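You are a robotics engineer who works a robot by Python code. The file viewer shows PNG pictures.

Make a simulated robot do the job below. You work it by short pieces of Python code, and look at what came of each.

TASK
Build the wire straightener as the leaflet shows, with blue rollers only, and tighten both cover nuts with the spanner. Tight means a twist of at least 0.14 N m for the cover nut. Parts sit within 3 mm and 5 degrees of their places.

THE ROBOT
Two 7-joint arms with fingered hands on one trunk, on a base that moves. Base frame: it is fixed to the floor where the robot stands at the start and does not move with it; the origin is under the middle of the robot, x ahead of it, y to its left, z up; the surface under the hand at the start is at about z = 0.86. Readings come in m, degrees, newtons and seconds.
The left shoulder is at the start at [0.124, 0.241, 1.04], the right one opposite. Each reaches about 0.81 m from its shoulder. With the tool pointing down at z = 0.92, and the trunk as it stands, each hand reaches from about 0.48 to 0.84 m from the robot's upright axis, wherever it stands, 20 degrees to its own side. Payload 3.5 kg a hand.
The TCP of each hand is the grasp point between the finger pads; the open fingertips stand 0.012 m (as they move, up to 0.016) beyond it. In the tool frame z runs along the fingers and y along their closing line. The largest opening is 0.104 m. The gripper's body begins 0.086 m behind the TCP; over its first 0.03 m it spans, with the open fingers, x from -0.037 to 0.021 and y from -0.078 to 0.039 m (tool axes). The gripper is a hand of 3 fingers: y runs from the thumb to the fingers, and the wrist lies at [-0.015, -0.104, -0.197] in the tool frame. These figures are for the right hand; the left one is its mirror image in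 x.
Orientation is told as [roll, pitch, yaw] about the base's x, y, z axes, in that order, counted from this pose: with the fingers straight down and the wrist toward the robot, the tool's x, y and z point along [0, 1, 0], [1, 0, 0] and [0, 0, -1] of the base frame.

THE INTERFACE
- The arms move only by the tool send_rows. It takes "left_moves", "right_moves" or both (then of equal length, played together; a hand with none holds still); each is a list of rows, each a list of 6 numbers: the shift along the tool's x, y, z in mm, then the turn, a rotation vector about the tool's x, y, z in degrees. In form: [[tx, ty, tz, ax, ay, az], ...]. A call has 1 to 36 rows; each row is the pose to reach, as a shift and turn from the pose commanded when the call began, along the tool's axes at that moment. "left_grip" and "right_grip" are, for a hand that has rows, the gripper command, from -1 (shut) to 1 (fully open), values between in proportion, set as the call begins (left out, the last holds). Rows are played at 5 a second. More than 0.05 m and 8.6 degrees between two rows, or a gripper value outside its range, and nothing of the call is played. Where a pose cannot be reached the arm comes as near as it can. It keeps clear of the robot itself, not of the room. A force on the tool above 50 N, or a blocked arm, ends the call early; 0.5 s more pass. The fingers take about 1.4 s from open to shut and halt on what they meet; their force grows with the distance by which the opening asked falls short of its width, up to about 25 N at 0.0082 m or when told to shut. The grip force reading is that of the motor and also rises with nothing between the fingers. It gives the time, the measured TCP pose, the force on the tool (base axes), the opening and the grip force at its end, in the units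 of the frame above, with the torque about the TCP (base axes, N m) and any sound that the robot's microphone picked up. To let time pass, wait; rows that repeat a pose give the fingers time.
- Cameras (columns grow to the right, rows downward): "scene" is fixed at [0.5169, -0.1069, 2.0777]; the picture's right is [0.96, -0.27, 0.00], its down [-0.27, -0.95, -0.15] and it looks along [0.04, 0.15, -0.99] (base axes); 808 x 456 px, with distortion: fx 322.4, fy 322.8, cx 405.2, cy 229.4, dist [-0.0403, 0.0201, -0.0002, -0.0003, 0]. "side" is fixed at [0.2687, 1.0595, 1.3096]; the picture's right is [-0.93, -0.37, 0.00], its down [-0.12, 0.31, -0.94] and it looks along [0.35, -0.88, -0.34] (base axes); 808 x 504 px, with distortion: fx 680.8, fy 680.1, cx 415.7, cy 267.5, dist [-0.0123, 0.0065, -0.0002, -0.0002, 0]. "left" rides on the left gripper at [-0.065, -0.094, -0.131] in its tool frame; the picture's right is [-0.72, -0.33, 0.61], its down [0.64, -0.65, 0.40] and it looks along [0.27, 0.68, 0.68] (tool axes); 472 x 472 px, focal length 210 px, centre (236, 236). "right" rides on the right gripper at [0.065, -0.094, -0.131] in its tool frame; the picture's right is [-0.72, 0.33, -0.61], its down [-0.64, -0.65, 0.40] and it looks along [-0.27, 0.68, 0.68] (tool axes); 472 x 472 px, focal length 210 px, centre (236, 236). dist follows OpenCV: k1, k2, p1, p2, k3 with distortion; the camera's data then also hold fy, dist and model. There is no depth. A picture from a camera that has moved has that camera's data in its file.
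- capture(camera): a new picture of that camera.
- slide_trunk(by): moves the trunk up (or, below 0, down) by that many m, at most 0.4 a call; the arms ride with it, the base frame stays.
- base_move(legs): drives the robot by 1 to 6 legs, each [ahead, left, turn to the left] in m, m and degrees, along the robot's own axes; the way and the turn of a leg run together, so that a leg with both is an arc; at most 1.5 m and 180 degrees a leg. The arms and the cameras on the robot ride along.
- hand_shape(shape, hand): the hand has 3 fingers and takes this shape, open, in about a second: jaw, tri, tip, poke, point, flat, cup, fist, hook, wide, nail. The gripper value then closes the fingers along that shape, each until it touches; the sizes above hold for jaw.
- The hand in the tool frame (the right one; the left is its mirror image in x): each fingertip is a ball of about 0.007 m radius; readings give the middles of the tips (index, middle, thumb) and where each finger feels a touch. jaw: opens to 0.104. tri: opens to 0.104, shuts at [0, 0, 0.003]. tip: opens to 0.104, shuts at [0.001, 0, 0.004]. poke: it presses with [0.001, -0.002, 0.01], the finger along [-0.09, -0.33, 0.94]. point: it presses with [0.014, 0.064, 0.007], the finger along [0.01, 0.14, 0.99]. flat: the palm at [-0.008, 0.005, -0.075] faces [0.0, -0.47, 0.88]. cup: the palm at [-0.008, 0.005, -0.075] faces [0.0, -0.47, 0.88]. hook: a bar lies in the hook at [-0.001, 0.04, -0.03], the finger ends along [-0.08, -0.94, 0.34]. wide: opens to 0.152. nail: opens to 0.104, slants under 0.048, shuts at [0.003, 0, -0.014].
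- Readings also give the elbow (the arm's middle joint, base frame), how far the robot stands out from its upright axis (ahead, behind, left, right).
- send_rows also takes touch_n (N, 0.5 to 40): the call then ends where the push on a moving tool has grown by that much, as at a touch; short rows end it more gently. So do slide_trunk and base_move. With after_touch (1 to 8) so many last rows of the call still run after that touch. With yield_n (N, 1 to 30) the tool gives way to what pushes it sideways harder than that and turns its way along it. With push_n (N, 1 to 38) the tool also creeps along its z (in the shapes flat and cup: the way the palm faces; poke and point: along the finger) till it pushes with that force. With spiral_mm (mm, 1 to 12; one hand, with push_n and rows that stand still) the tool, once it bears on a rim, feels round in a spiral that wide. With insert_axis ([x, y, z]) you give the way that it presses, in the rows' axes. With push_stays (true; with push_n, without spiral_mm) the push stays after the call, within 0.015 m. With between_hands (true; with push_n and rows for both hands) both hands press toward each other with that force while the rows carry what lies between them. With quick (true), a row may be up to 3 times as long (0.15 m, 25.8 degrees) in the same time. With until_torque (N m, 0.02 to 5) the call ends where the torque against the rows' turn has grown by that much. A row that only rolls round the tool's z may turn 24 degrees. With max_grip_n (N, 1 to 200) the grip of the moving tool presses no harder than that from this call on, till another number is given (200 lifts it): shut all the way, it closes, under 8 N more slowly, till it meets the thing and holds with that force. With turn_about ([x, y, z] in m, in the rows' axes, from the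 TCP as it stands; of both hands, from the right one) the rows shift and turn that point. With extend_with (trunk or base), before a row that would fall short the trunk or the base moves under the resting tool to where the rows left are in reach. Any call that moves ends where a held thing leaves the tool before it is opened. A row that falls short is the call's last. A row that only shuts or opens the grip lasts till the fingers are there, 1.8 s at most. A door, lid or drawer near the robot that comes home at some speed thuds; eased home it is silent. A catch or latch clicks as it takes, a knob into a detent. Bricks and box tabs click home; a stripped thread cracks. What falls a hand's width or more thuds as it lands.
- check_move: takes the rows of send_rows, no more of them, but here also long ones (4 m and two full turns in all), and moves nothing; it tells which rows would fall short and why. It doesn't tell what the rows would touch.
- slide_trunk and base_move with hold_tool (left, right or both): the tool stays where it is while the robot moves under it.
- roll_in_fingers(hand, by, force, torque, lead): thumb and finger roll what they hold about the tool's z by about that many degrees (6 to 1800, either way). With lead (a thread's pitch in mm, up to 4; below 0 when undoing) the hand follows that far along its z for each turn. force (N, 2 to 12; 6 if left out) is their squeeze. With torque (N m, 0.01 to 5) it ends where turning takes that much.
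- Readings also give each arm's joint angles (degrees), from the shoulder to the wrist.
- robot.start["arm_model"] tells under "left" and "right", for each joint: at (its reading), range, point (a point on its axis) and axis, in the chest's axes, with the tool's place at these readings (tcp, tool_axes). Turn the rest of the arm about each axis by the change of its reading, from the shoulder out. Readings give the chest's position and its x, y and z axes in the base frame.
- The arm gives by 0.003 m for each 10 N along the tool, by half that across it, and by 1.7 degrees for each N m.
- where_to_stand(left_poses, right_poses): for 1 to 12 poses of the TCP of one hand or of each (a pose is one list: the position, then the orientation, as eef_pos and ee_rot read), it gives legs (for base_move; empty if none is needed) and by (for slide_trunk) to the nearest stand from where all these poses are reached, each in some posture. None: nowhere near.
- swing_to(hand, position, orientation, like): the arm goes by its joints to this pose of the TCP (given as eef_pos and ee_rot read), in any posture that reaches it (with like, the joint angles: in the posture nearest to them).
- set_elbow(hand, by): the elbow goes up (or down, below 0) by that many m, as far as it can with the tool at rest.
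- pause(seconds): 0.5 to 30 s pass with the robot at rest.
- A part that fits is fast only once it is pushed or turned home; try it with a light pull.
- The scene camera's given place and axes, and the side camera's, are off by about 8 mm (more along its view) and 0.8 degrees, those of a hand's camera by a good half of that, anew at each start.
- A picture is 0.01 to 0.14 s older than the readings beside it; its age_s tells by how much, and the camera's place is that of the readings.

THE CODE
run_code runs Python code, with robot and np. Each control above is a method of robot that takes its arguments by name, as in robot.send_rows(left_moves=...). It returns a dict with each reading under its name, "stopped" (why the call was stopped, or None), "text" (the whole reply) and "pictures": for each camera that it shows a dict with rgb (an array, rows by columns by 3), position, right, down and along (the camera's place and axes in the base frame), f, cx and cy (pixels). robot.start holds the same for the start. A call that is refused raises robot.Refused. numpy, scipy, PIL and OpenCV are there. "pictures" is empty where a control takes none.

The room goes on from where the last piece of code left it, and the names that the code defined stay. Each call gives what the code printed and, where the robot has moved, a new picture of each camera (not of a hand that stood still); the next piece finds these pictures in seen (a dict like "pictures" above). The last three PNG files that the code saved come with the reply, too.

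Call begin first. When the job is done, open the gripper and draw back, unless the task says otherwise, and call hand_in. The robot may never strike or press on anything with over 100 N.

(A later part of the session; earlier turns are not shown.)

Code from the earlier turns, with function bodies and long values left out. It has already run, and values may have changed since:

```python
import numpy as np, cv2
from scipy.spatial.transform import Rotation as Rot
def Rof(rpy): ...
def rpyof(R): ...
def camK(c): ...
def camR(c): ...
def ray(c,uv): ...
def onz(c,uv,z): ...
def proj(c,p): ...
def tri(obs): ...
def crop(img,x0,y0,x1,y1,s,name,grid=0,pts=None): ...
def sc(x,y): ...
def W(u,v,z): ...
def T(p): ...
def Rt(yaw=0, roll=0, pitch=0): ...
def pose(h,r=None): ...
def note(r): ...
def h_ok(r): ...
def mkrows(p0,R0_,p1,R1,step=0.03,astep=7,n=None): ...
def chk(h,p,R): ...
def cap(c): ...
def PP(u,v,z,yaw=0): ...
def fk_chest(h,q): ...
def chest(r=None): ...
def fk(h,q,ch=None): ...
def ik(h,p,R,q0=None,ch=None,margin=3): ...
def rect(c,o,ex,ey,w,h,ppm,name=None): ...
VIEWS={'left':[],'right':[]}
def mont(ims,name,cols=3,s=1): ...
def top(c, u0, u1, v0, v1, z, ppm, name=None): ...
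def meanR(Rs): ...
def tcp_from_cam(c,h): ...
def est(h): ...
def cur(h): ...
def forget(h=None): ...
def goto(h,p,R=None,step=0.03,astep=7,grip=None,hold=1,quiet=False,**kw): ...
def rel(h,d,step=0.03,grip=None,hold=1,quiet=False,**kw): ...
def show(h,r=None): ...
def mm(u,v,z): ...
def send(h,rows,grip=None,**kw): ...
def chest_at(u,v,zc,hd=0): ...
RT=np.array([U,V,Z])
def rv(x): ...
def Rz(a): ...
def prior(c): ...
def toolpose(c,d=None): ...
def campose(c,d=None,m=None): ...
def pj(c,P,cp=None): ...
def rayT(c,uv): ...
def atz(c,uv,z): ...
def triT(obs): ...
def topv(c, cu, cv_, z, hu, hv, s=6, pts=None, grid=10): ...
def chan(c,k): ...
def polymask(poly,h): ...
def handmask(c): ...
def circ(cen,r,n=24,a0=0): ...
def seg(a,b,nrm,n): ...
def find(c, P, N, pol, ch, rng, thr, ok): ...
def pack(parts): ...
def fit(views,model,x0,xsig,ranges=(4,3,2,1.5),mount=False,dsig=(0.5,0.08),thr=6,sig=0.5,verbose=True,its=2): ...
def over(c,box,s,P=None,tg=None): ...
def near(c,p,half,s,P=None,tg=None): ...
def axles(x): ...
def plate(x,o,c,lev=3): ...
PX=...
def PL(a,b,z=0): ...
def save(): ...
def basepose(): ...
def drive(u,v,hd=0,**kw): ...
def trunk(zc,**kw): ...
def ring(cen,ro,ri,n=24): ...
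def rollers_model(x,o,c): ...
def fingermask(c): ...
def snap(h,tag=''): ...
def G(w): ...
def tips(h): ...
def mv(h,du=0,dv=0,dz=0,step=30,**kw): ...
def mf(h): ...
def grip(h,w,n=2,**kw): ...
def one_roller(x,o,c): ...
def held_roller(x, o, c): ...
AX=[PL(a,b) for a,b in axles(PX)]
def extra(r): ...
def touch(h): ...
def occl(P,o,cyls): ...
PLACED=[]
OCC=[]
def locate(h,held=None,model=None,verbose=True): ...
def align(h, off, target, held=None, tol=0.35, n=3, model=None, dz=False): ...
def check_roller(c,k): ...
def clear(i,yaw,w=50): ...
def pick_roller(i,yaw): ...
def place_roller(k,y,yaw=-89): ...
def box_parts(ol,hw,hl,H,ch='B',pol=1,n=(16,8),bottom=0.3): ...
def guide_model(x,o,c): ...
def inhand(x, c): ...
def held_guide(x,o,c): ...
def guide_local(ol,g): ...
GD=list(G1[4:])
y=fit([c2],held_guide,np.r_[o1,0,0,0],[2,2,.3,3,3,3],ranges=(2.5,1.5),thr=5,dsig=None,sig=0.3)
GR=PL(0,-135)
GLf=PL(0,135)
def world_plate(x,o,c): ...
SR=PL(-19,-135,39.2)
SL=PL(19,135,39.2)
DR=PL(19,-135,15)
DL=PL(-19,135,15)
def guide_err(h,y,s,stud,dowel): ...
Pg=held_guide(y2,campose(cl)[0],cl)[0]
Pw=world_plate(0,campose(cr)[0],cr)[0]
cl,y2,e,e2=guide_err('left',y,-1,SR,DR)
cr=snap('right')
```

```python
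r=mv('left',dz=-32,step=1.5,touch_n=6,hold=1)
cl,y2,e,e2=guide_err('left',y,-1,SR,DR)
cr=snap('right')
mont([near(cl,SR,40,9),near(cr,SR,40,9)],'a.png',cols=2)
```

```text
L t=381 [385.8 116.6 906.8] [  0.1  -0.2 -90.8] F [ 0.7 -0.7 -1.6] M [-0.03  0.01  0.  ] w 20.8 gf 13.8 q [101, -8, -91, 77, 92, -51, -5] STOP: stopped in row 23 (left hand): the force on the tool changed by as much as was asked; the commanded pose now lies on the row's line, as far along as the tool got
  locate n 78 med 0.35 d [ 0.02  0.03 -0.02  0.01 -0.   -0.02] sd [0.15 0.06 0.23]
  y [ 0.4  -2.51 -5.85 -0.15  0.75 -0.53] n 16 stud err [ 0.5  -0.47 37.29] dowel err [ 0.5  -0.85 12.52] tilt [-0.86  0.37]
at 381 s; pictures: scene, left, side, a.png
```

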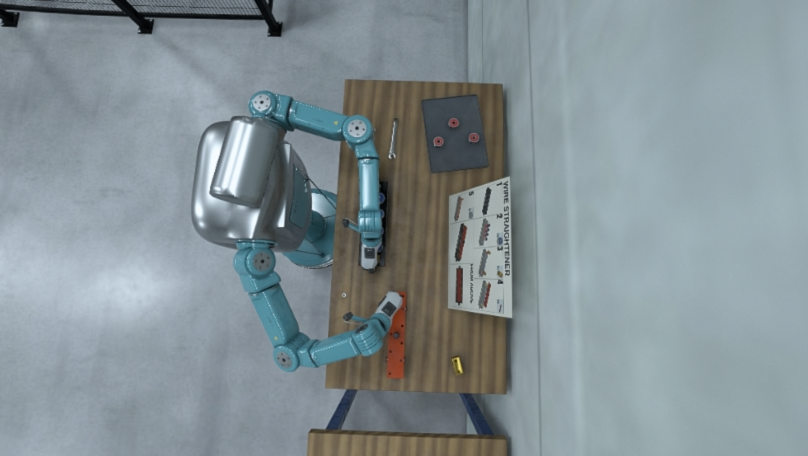

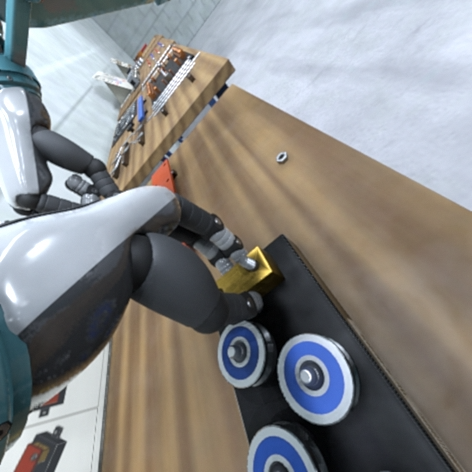

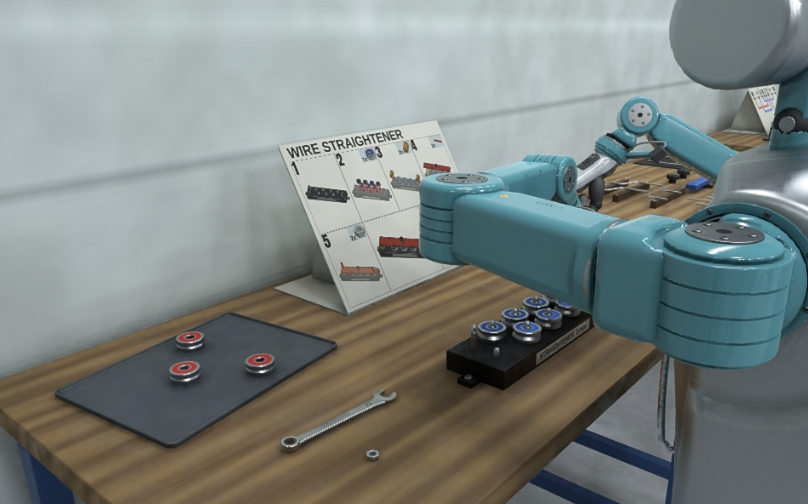

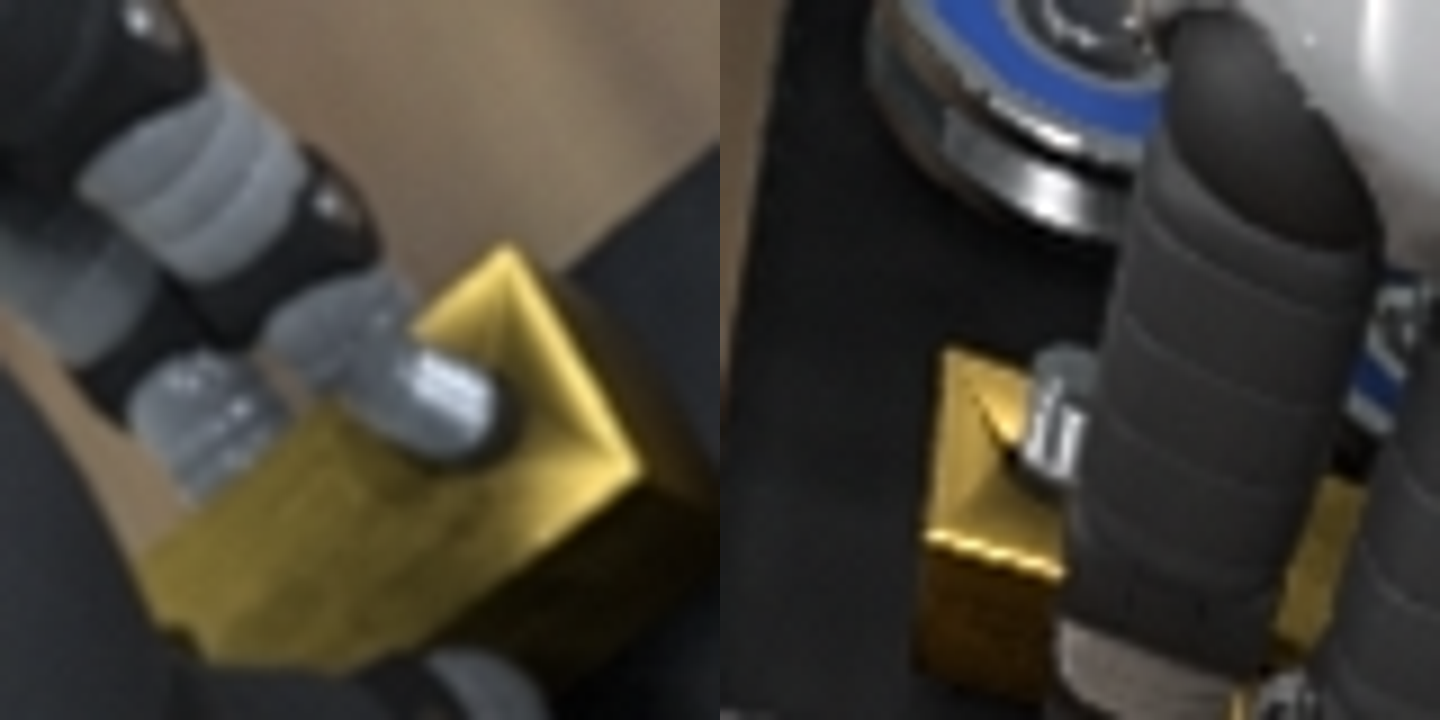

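```python
r=mv('left',dz=-3,step=0.7,touch_n=5,hold=1)
grip('left',31)
mv('left',dz=50,step=8,hold=2)
OCC.append((GR[0],GR[1],31,888,911))
cl=locate('left')
x=fit([cl],guide_model,[GR[0],GR[1],910.5,89.1]+GD,[1,1,2,2,0,0,0,0,0],ranges=(2,1.2),thr=5,dsig=None)
cr=snap('right')
mont([near(cl,GR+[0,0,22],40,9,guide_model(x,campose(cl)[0],cl)[0]),near(cr,GR+[0,0,22],60,6)],'a.png',cols=2)
```

```text
L t=382 [386.  116.8 906.6] [  0.2  -0.1 -90.8] F [-0.8 -0.1 -1. ] M [ 0.04 -0.01 -0.02] w 21.0 gf 14.2 q [101, -8, -91, 77, 92, -51, -5] STOP: stopped in row 5 (left hand): the force on the tool changed by as much as was asked; the commanded pose now lies on the row's line, as far along as the tool got
L t=384 [386.3 117.  905.2] [  0.1  -0.2 -90.8] F [-0.8 -1.   0.5] M [ 0.05 -0.02  0.03] w 31.1 gf 0.1 q [101, -8, -91, 78, 92, -51, -4] 
L t=386 [386.4 117.5 956.3] [  0.1  -0.2 -90.8] F [ 0.1  0.6 -1. ] M [-0.03 -0.03 -0.01] w 31.1 gf 0.1 q [105, -8, -86, 77, 95, -56, -4] 
  locate n 125 med 0.22 d [-0.3   0.12  0.55  0.02  0.   -0.03] sd [0.13 0.07 0.23]
fit n 30 med|r| 0.25 x [387.77 118.46 910.91  88.92  12.97  28.86  21.33  18.99   4.18] sd [0.33 0.67 1.22 0.76]
at 386 s; pictures: scene, left, side, a.png
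```

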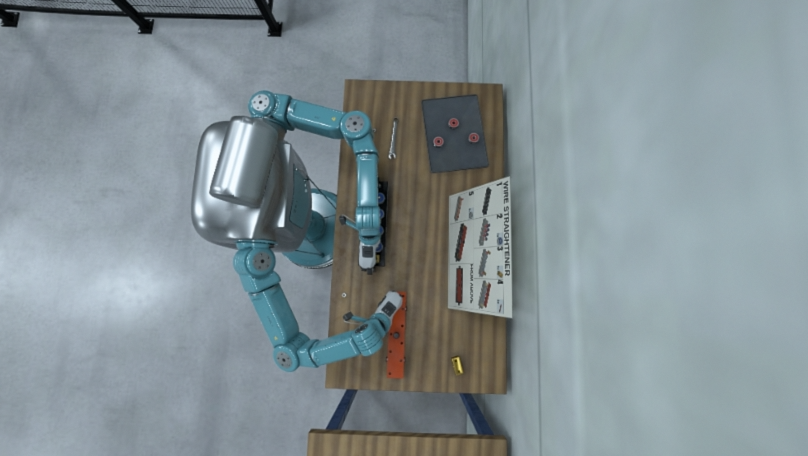

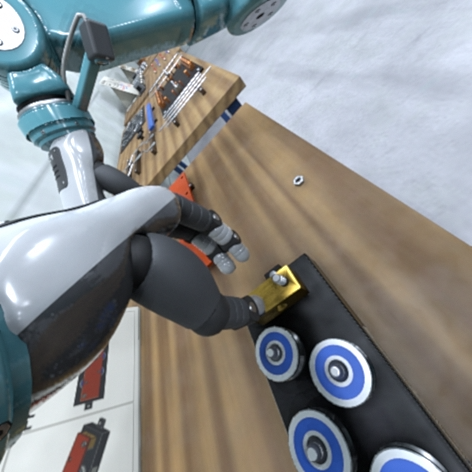

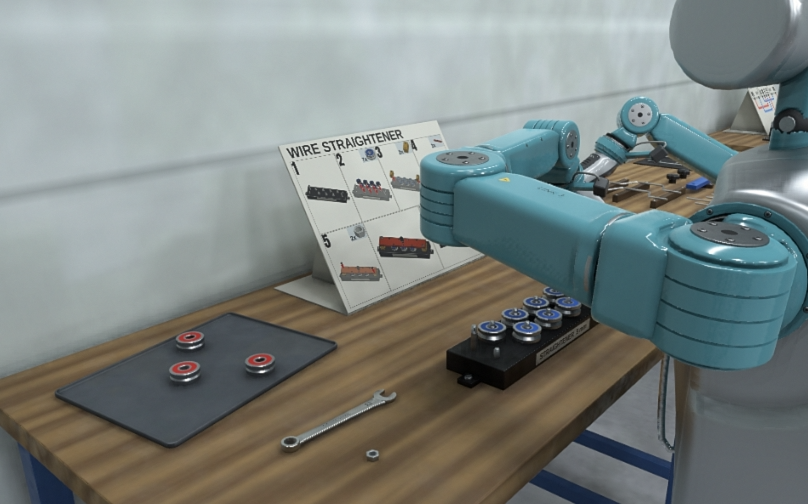

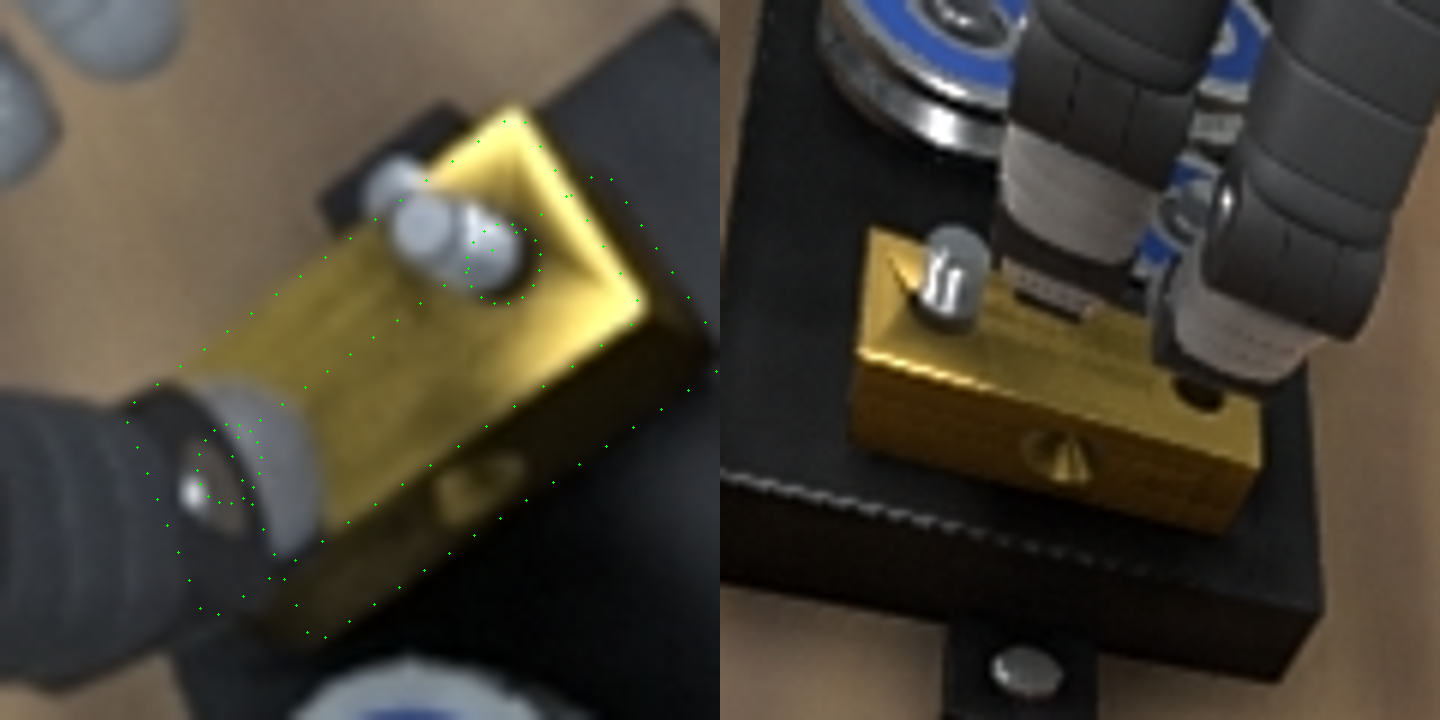

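```python
mv('left',dz=50,quiet=True)
goto('left',mm(430,560,1110),Rt(-40),step=0.04)
goto('right',mm(500,30,1040),Rt(20),step=0.04)
note(robot.hand_shape(shape='tri',hand='right')); grip('right',42,max_grip_n=14)
drive(-0.02,0.05,0); trunk(1.10)
g0=triT([(VIEWS['right'][20],(303,294)),(VIEWS['right'][-1],(351,432))]); print(g0)
n0=len(VIEWS['right'])
for (u,v,z,yaw) in [(690,-270,965,30),(710,-255,940,10)]:
    print(chk('right',mm(u,v,z),Rt(yaw)).split('\n')[0])
    goto('right',mm(u,v,z),Rt(yaw),hold=2); snap('right')
GV=VIEWS['right'][n0:]
mont([topv(c,710,-255,882,50,50,6) for c in GV],'a.png',cols=2)
```

```text
L t=390 [ 430.6  559.3 1109.5] [ -0.3  -0.3 -39.8] F [0.4 0.1 0.5] M [ 0.02 -0.03 -0.01] w 31.1 gf 0.1 q [128, 65, -82, 115, 105, -76, 15] 
R t=391 [ 499.8   29.8 1036.2] [-0.2  0.3 19.9] F [ 0.2  0.2 -0.7] M [0.01 0.03 0.01] w 0.1 gf 0.1 q [74, 54, -28, 109, 71, -96, 18] 
R t=394 [ 499.8   29.7 1035.9] [-0.2  0.4 20. ] F [ 0.3 -0.   0.6] M [ 0.02 -0.02  0.02] w 42.5 gf 0.0 q [74, 54, -28, 109, 71, -96, 18] 
base [-0.026  0.051 -0.3  ] chest [0.053 0.052 1.12 ]  
chest [0.059 0.051 1.102]  
(array([ 853.0792, -327.2953,  801.619 ]), [array([-8.7,  3.3]), array([11.3, -1.4])])
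every row is in reach
R t=399 [ 690.8 -266.3  962.9] [ 0.2  0.3 29.9] F [-0.4 -1.1  0.7] M [ 0.02  0.04 -0.01] w 42.2 gf 0.1 q [91, 28, -35, 46, 61, -81, -25] 
every row is in reach
R t=400 [ 711.8 -254.3  940.8] [ 0.1  0.1 10. ] F [-0.  -0.3  0.3] M [-0.01 -0.01  0.  ] w 42.2 gf 0.0 q [87, 26, -38, 52, 49, -76, 0]
at 400 s; pictures: scene, right, left, side, a.png
```

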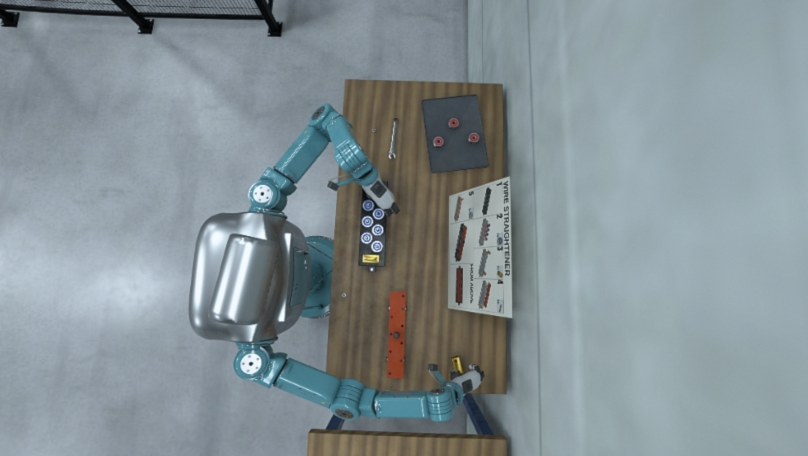

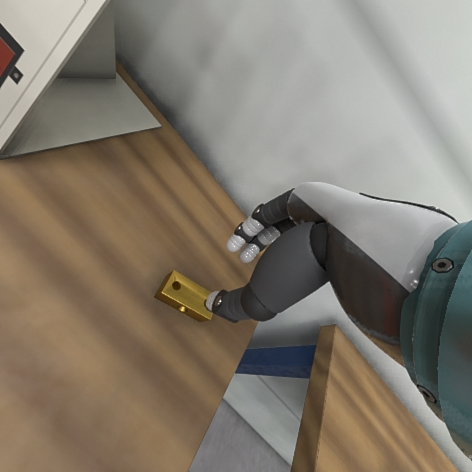

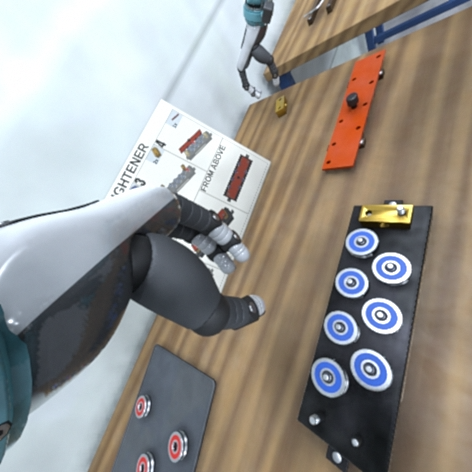

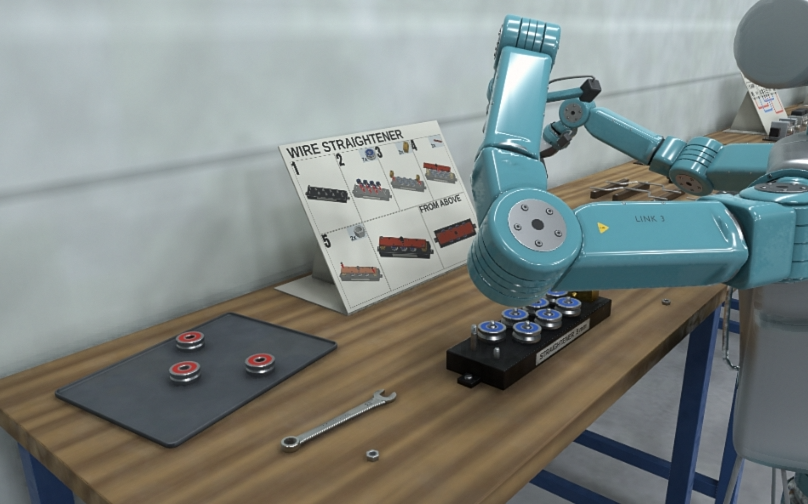

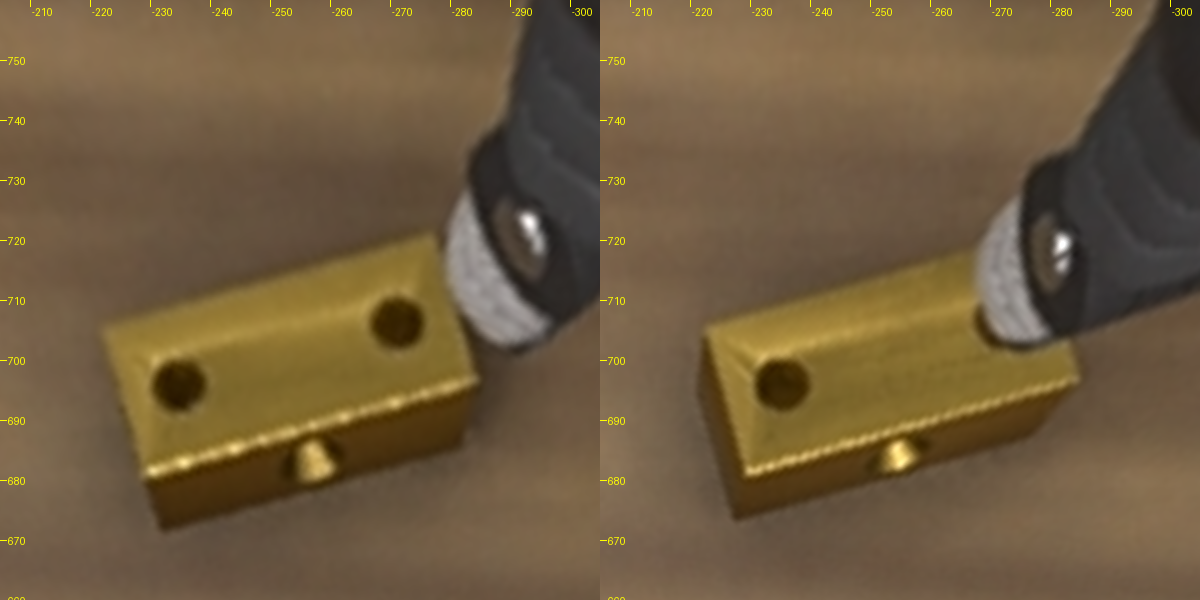

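```python
G2=fit(GV,guide_model,[701,-253,882.04,15.7]+GD,[3,3,0,3,0,0,0,0,0],ranges=(2.5,1.5),thr=5,dsig=(0.4,0.05))
h='right'
goto(h,mm(G2[0],G2[1],903),Rt(G2[3]),hold=2)
c=snap(h); x=fit([c],guide_model,G2,[3,3,0,2,0,0,0,0,0],ranges=(2.5,1.5),thr=5,dsig=None); p,R=toolpose(c); print(R.T@(x[:3]-p),tips(h))
e=x[:3]-(p+R@np.array([-0.3,-1.0,0])); assert np.linalg.norm(e[:2])<5
mv(h,e[0],e[1],0,hold=2)
mv(h,dz=e[2]-6,step=4,touch_n=4,hold=1)
grip(h,0,max_grip_n=14); print(touch(h))
c1=snap(h); x=fit([c1],guide_model,G2,[3,3,0,2,0,0,0,0,0],ranges=(2.5,1.5),thr=5,dsig=None); p,R=toolpose(c1); o1=R.T@(x[:3]-p); print(o1)
mv(h,dz=40,step=8,hold=2); print(touch(h))
c2=snap(h); y=fit([c2],held_guide,np.r_[o1,0,0,0],[2,2,.3,3,3,3],ranges=(2.5,1.5),thr=5,dsig=None,sig=0.3)
mont([near(c1,toolpose(c1)[0],50,6,guide_model(x,campose(c1)[0],c1)[0],c1['last'][0]),near(c2,toolpose(c2)[0],50,6,held_guide(y,campose(c2)[0],c2)[0],c2['last'][0])],'a.png',cols=2)
```

```text
fit n 118 med|r| 0.14 x [ 700.95 -253.34  882.04   15.91   12.97   28.86   21.33   18.99    4.18] sd [0.33 0.3  0.27]
R t=401 [ 701.6 -251.8  900.1] [ 0.  0. 16.] F [ 0.   0.2 -0.1] M [-0.03  0.01 -0.02] w 42.2 gf 0.0 q [81, 28, -37, 56, 52, -73, -5] 
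fit n 49 med|r| 0.15 x [ 700.99 -253.13  882.04   15.79   12.97   28.86   21.33   18.99    4.18] sd [0.12 0.14 0.39]
[-0.8417 -0.9707 17.722 ] [[9.1, 27.7, 3.8], [-8.7, 27.6, 4.2], [0.5, -28.9, 3.1]]
R t=402 [ 700.7 -252.9  901.2] [-0.   0.1 16. ] F [ 0.5  0.9 -0.4] M [ 0.   -0.01  0.  ] w 42.2 gf 0.0 q [81, 28, -37, 56, 52, -73, -5] 
R t=403 [ 700.6 -254.   878.6] [-0. -0. 16.] F [-0.6  0.9 -1. ] M [0.02 0.04 0.03] w 42.2 gf 0.1 q [79, 28, -37, 56, 51, -71, -6] 
R t=405 [ 700.6 -253.6  878.2] [ 0.   0.1 16. ] F [ 0.1 -0.2 -0.1] M [-0.04 -0.02 -0.01] w 21.0 gf 14.1 q [79, 28, -37, 56, 51, -71, -6] 
['right_touch: [[0.0089, 0.0117, 0.0032], [-0.0099, 0.0118, 0.0033], [-0.0002, -0.0143, 0.0025]]']
fit n 26 med|r| 0.13 x [ 699.91 -253.72  882.04   16.59   12.97   28.86   21.33   18.99    4.18] sd [0.4  0.18 1.11]
[ 0.2585 -0.8809 -3.8568]
R t=407 [ 701.  -253.2  918.8] [-0.   0.1 16. ] F [-0.6  1.  -3.1] M [ 0.01 -0.04 -0.02] w 20.9 gf 14.0 q [83, 28, -36, 56, 52, -75, -5] 
['right_touch: [[0.0088, 0.0118, 0.0042], [-0.0089, 0.0118, 0.0038], [-0.0003, -0.014, 0.003]]']
fit n 22 med|r| 0.14 x [ 0.19 -0.57 -3.92 -1.2  -2.23 -1.24] sd [0.13 0.45 0.29 0.92 0.51 1.15]
at 407 s; pictures: scene, right, side, a.png
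```

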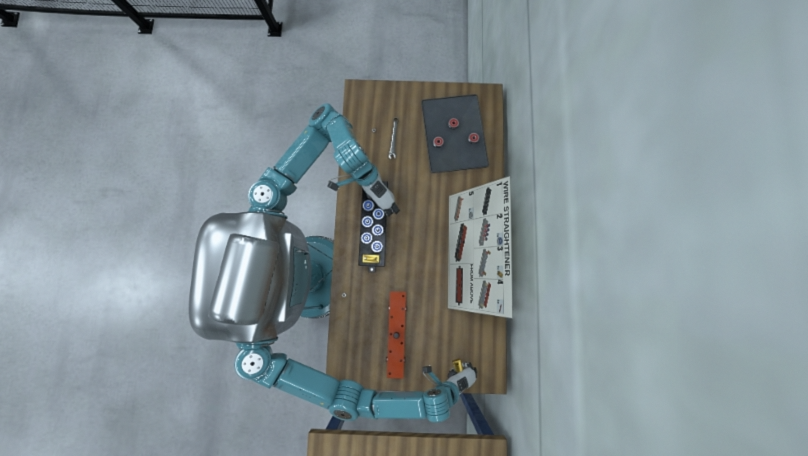

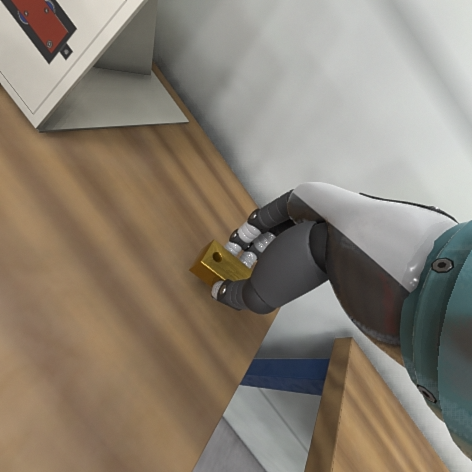

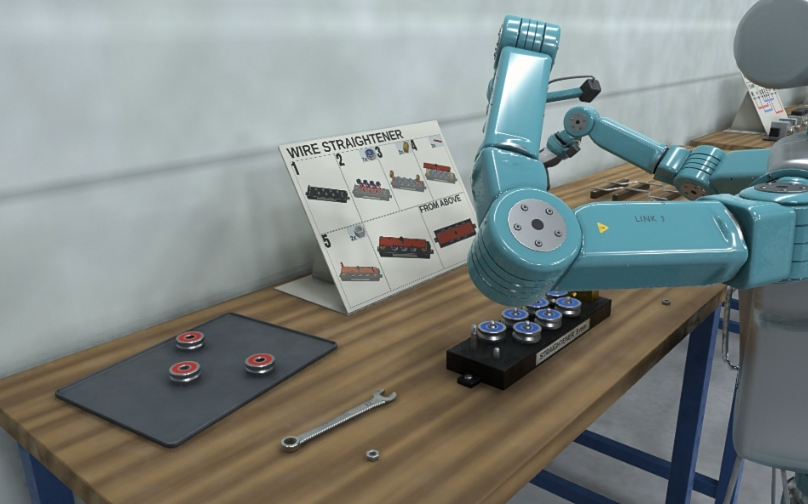

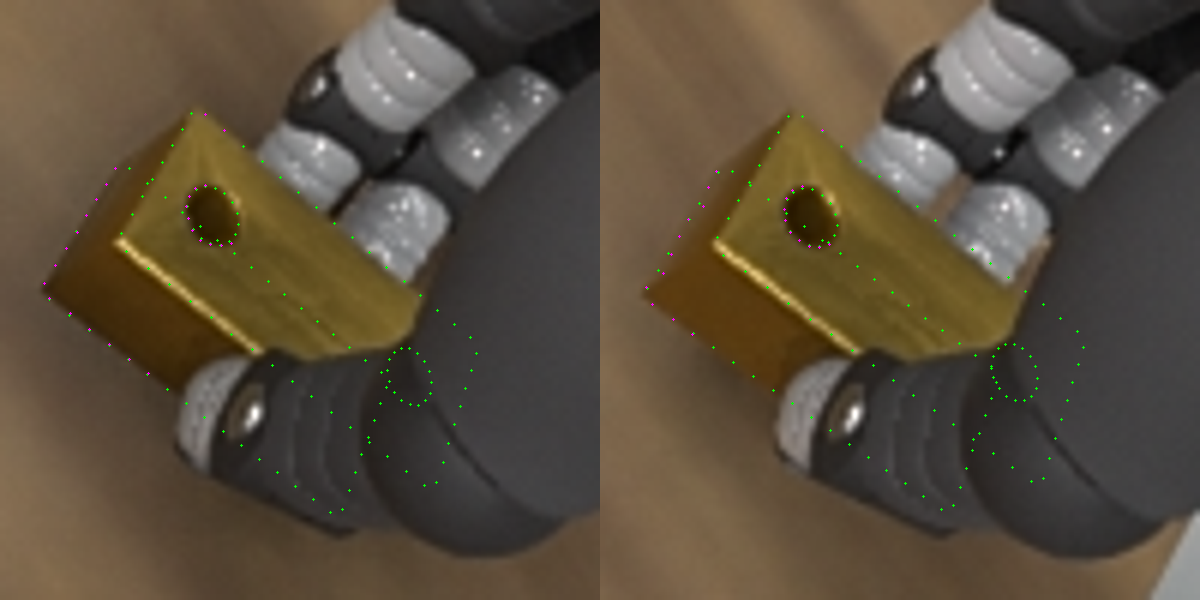

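```python
mv('right',dz=80,quiet=True)
goto('right',mm(520,-100,1010),Rt(40),step=0.025)
drive(-0.05,0.25,0); trunk(1.12)
goto('left',mm(470,600,1060),Rt(-45),step=0.03)
print(chk('right',mm(GLf[0],GLf[1],985),Rt(89.1)).split('\n')[0], np.round(ik('right',mm(GLf[0],GLf[1],900),Rt(89.1))[0]))
goto('right',mm(GLf[0],GLf[1],990),Rt(89.1),step=0.025,hold=2)
forget('right'); goto('right',mm(GLf[0],GLf[1]+1,951),Rt(89.1),step=0.015,hold=2)
goto('left',mm(490,500,960),Rt(-65),step=0.025,hold=2)
cr=locate('right',(32,-19,5))
cl=snap('left'); cl['occ']=[(GLf[0],GLf[1]+10,35,930,1100)]; fit([cl],world_plate,[0.],[0],ranges=(2.5,1.5,1.2),dsig=(0.6,0.06),sig=0.4); print(cl['d'])
Pg=held_guide(y,campose(cr)[0],cr)[0]
mont([near(cr,toolpose(cr)[0],70,5,Pg),near(cl,toolpose(cr)[0],70,5,Pg)],'a.png',cols=2)
```

```text
R t=410 [ 520.1 -102.2 1009. ] [-0.   0.2 39.8] F [-0.1 -0.  -2.2] M [-0.01  0.02  0.  ] w 20.3 gf 14.3 q [80, 32, -34, 107, 67, -100, 14] 
base [-0.045  0.25  -0.4  ] chest [0.039 0.255 1.099]  
chest [0.027 0.255 1.122]  
L t=416 [ 469.8  597.7 1060.1] [  0.2   0.1 -44.9] F [-0.2 -0.1 -0.4] M [-0.01 -0.03 -0.02] w 31.1 gf 0.1 q [77, 61, -28, 97, 92, -95, -13] 
every row is in reach [ 83.   3. -72.  90.  76. -70.  -9.]
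R t=419 [391.2 386.8 989.4] [-0.   0.1 89.1] F [ 0.2 -0.  -2.1] M [-0.01 -0.01 -0.02] w 19.7 gf 13.9 q [86, -1, -58, 89, 76, -83, -6] 
R t=420 [391.7 389.1 950.1] [ 0.   0.  89.1] F [-0.1 -0.4 -3.1] M [ 0.02 -0.06 -0.03] w 19.7 gf 14.5 q [82, 0, -61, 90, 73, -80, -8] 
L t=422 [489.2 498.5 960.7] [  0.1   0.2 -65.1] F [-0.7  0.9 -0.6] M [-0.03 -0.01 -0.02] w 31.1 gf 0.1 q [69, 49, -34, 98, 89, -88, -26] 
  locate n 133 med 0.27 d [ 0.48  0.13  0.56 -0.   -0.03  0.01] sd [0.14 0.07 0.22]
fit n 24 med|r| 0.17 x [0.] sd []
[ 1.0185 -0.0156  0.2699 -0.0044 -0.0103  0.0332]
at 422 s; pictures: scene, right, left, side, a.png
```

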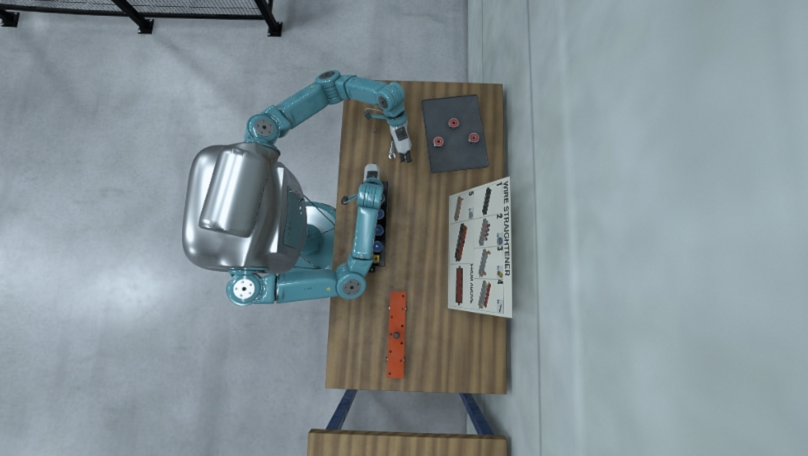

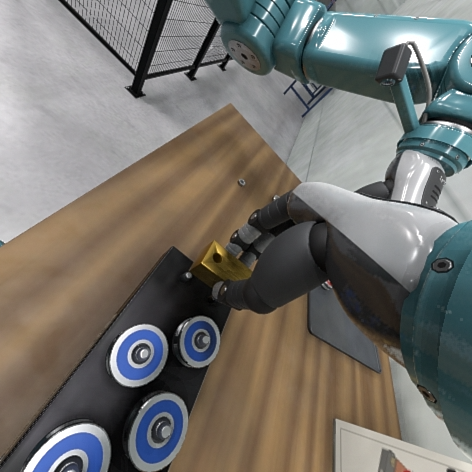

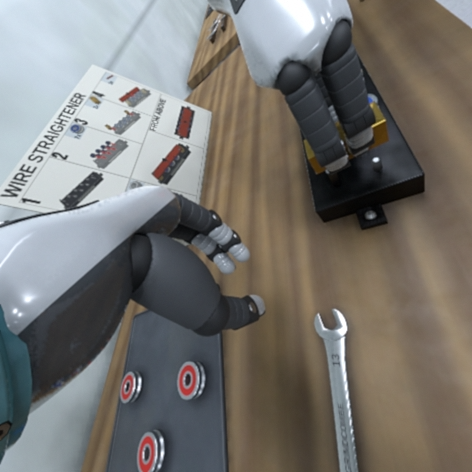

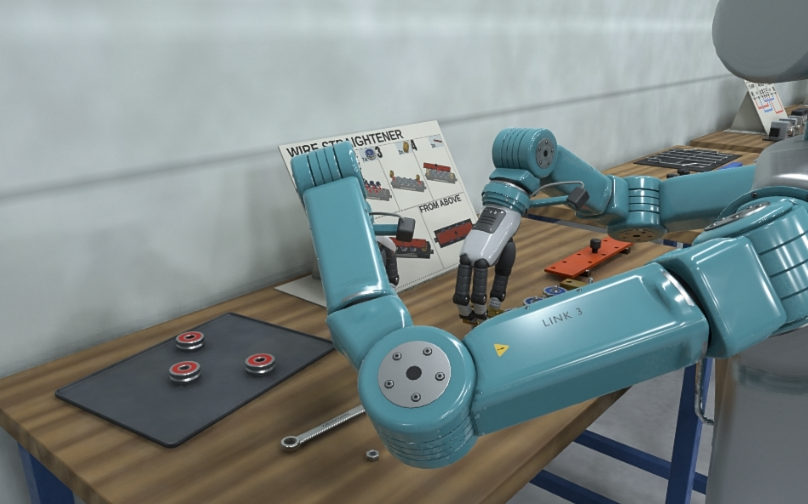

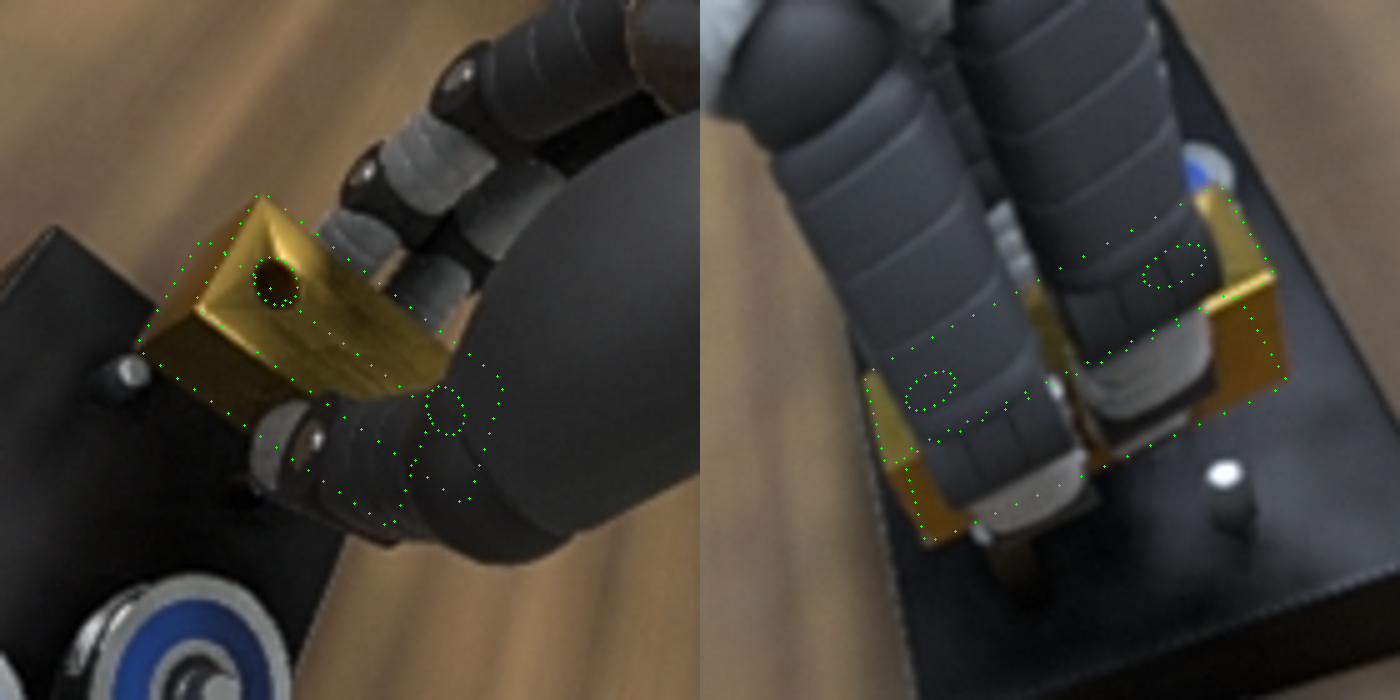

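```python
y=np.array([0.2,-0.9,-3.9,-0.6,-1.4,-0.6])
p,R=toolpose(cr); t,Rg=inhand(y,cr); print(np.round(Rg,3))
want=Rz(89.12); dR=want@Rg.T; print(Rot.from_matrix(dR).as_rotvec(degrees=True))
p0,Rc=cur('right'); goto('right',p0+W(0,0,-0.002),RT.T@dR@RT@Rc,hold=2)
for i in range(4):
    cr,y2,e,e2=guide_err('right',y,-1,SL,DL)
    if np.linalg.norm(e[:2])<0.4 or i==3: break
    mv('right',e[0]*0.8,e[1]*0.8,hold=2,quiet=True)
r=mv('right',dz=e[2]-9,step=1,touch_n=4,hold=1)
cr,y2,e,e2=guide_err('right',y,-1,SL,DL)
cl=snap('left')
mont([near(cr,SL,40,9),near(cl,SL,40,9)],'a.png',cols=2)
```

```text
[[ 0.006 -1.    -0.025]
 [ 1.     0.006 -0.009]
 [ 0.009 -0.025  1.   ]]
[-0.5238  1.4441 -0.5464]
R t=422 [392.3 390.  949.1] [ 1.6  0.6 88.6] F [ 0.3 -0.1 -2.2] M [ 0.02 -0.02  0.01] w 19.6 gf 14.5 q [82, -1, -61, 88, 74, -81, -8] 
  locate n 133 med 0.29 d [ 0.06 -0.5  -0.12 -0.01 -0.02  0.01] sd [0.13 0.07 0.22]
  y [-0.35 -1.19 -3.87 -0.49 -2.59 -0.89] n 20 stud err [-1.42 -0.35 -3.8 ] dowel err [ -1.42  -0.11 -27.29] tilt [-1.06  0.14]
  locate n 134 med 0.28 d [ 0.37 -0.63  0.58 -0.   -0.03 -0.01] sd [0.14 0.07 0.23]
  y [ 0.16 -1.29 -3.88 -0.1  -2.83 -1.21] n 22 stud err [-0.14 -1.34 -3.14] dowel err [ -0.15  -0.87 -26.45] tilt [-1.34  0.51]
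  locate n 130 med 0.29 d [ 0.12  0.21 -0.06  0.   -0.03  0.01] sd [0.14 0.07 0.23]
  y [ 0.1  -1.23 -3.85 -0.47 -3.09 -0.97] n 23 stud err [ 0.87 -0.49 -3.57] dowel err [  0.85  -0.17 -26.7 ] tilt [-1.61  0.13]
  locate n 130 med 0.29 d [ 0.21 -0.14  0.1  -0.   -0.03  0.01] sd [0.14 0.07 0.23]
  y [ 0.66 -0.99 -3.85 -0.41 -3.1  -0.83] n 20 stud err [ 1.22  0.38 -3.66] dowel err [  1.2    0.61 -26.76] tilt [-1.65  0.24]
R t=428 [392.  388.8 937.1] [ 1.5  0.6 88.6] F [ 1.   0.6 -2.9] M [ 0.05 -0.03  0.02] w 18.4 gf 13.3 q [81, 0, -61, 89, 73, -80, -8] 
  locate n 124 med 0.29 d [ 0.48  0.84  0.17  0.   -0.03  0.02] sd [0.13 0.07 0.22]
  y [ 0.88 -1.05 -3.86 -0.24 -2.37 -1.37] n 18 stud err [ 0.03 -0.48  8.42] dowel err [  0.03   0.08 -15.19] tilt [-0.89  0.36]
at 428 s; pictures: scene, right, side, a.png
```

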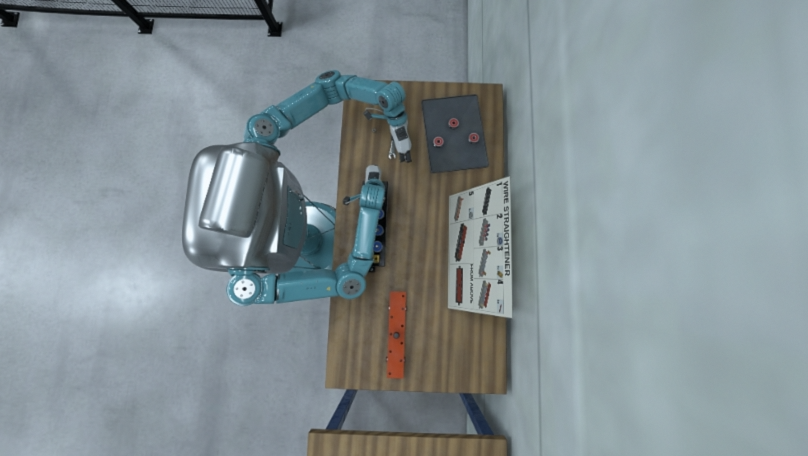

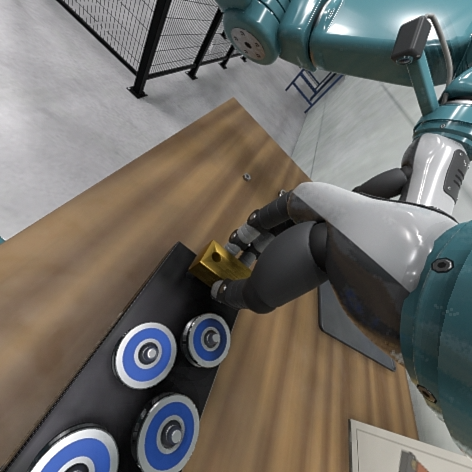

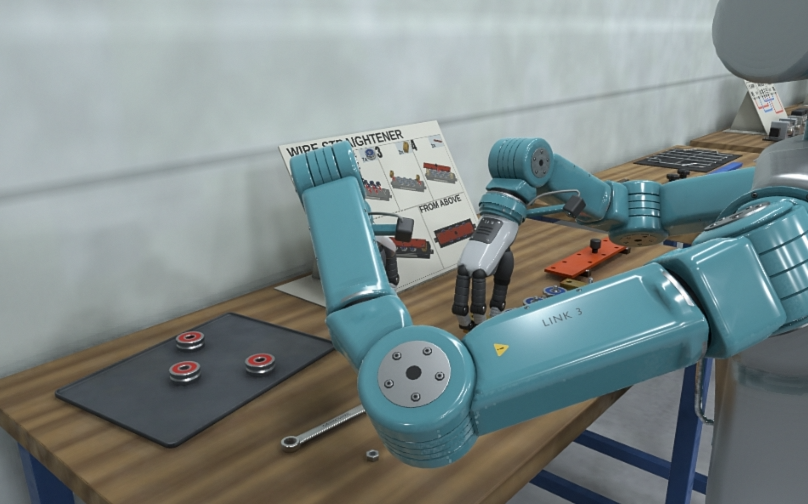

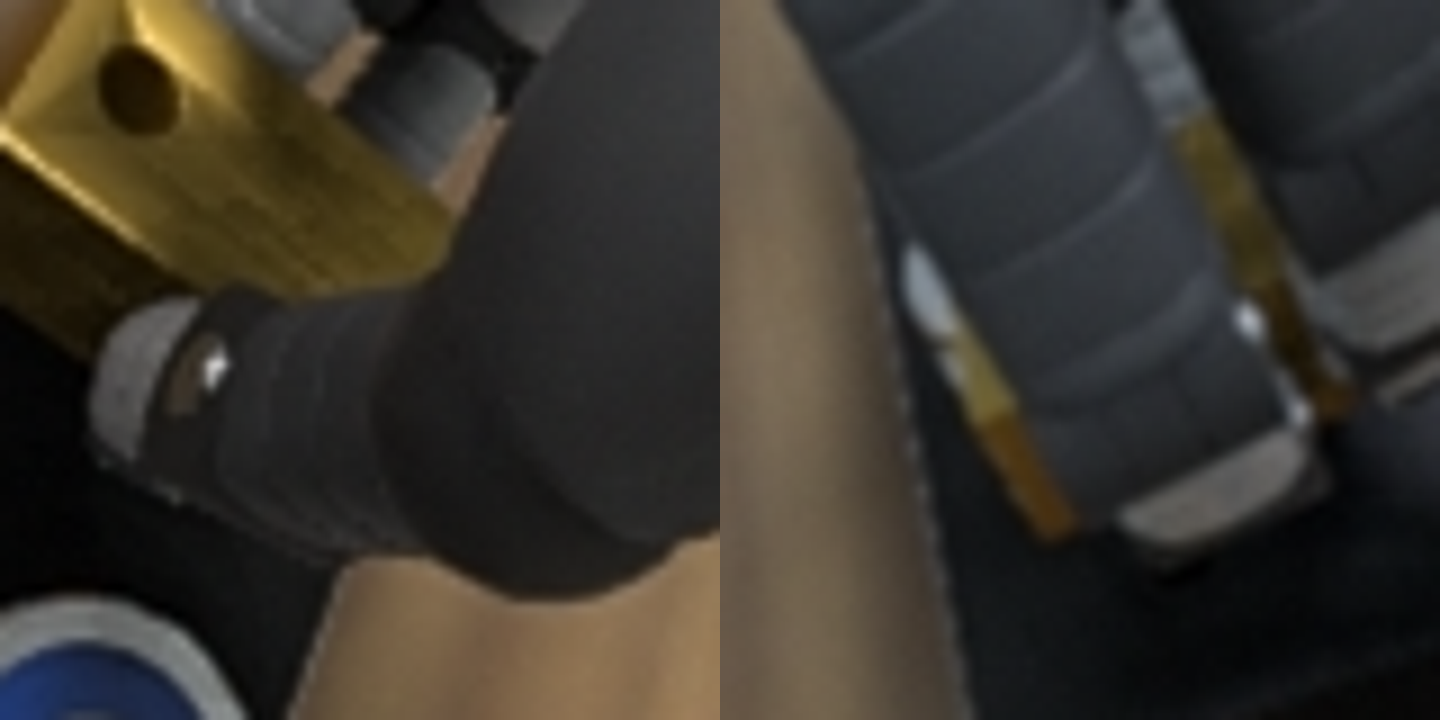

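```python
r=mv('right',dz=-32.5,step=1.5,touch_n=6,hold=1)
cr,y2,e,e2=guide_err('right',y,-1,SL,DL)
cl=snap('left')
mont([near(cr,SL,50,7),near(cl,SL,50,7)],'a.png',cols=2)
```

```text
R t=432 [392.1 389.4 908.5] [ 1.5  0.6 88.5] F [ 1.4  0.3 -1.5] M [-0.    0.01  0.01] w 19.3 gf 13.9 q [78, 0, -63, 88, 71, -78, -9] STOP: stopped in row 22 (right hand): the force on the tool changed by as much as was asked; the commanded pose now lies on the row's line, as far along as the tool got
  locate n 97 med 0.32 d [-0.2   0.18 -0.09  0.   -0.02  0.01] sd [0.14 0.07 0.22]
  y [ 0.94 -1.28 -3.86 -0.4  -2.06 -1.45] n 16 stud err [ 0.29 -0.48 37.11] dowel err [ 0.29  0.11 13.29] tilt [-0.57  0.21]
at 432 s; pictures: scene, right, side, a.png
```

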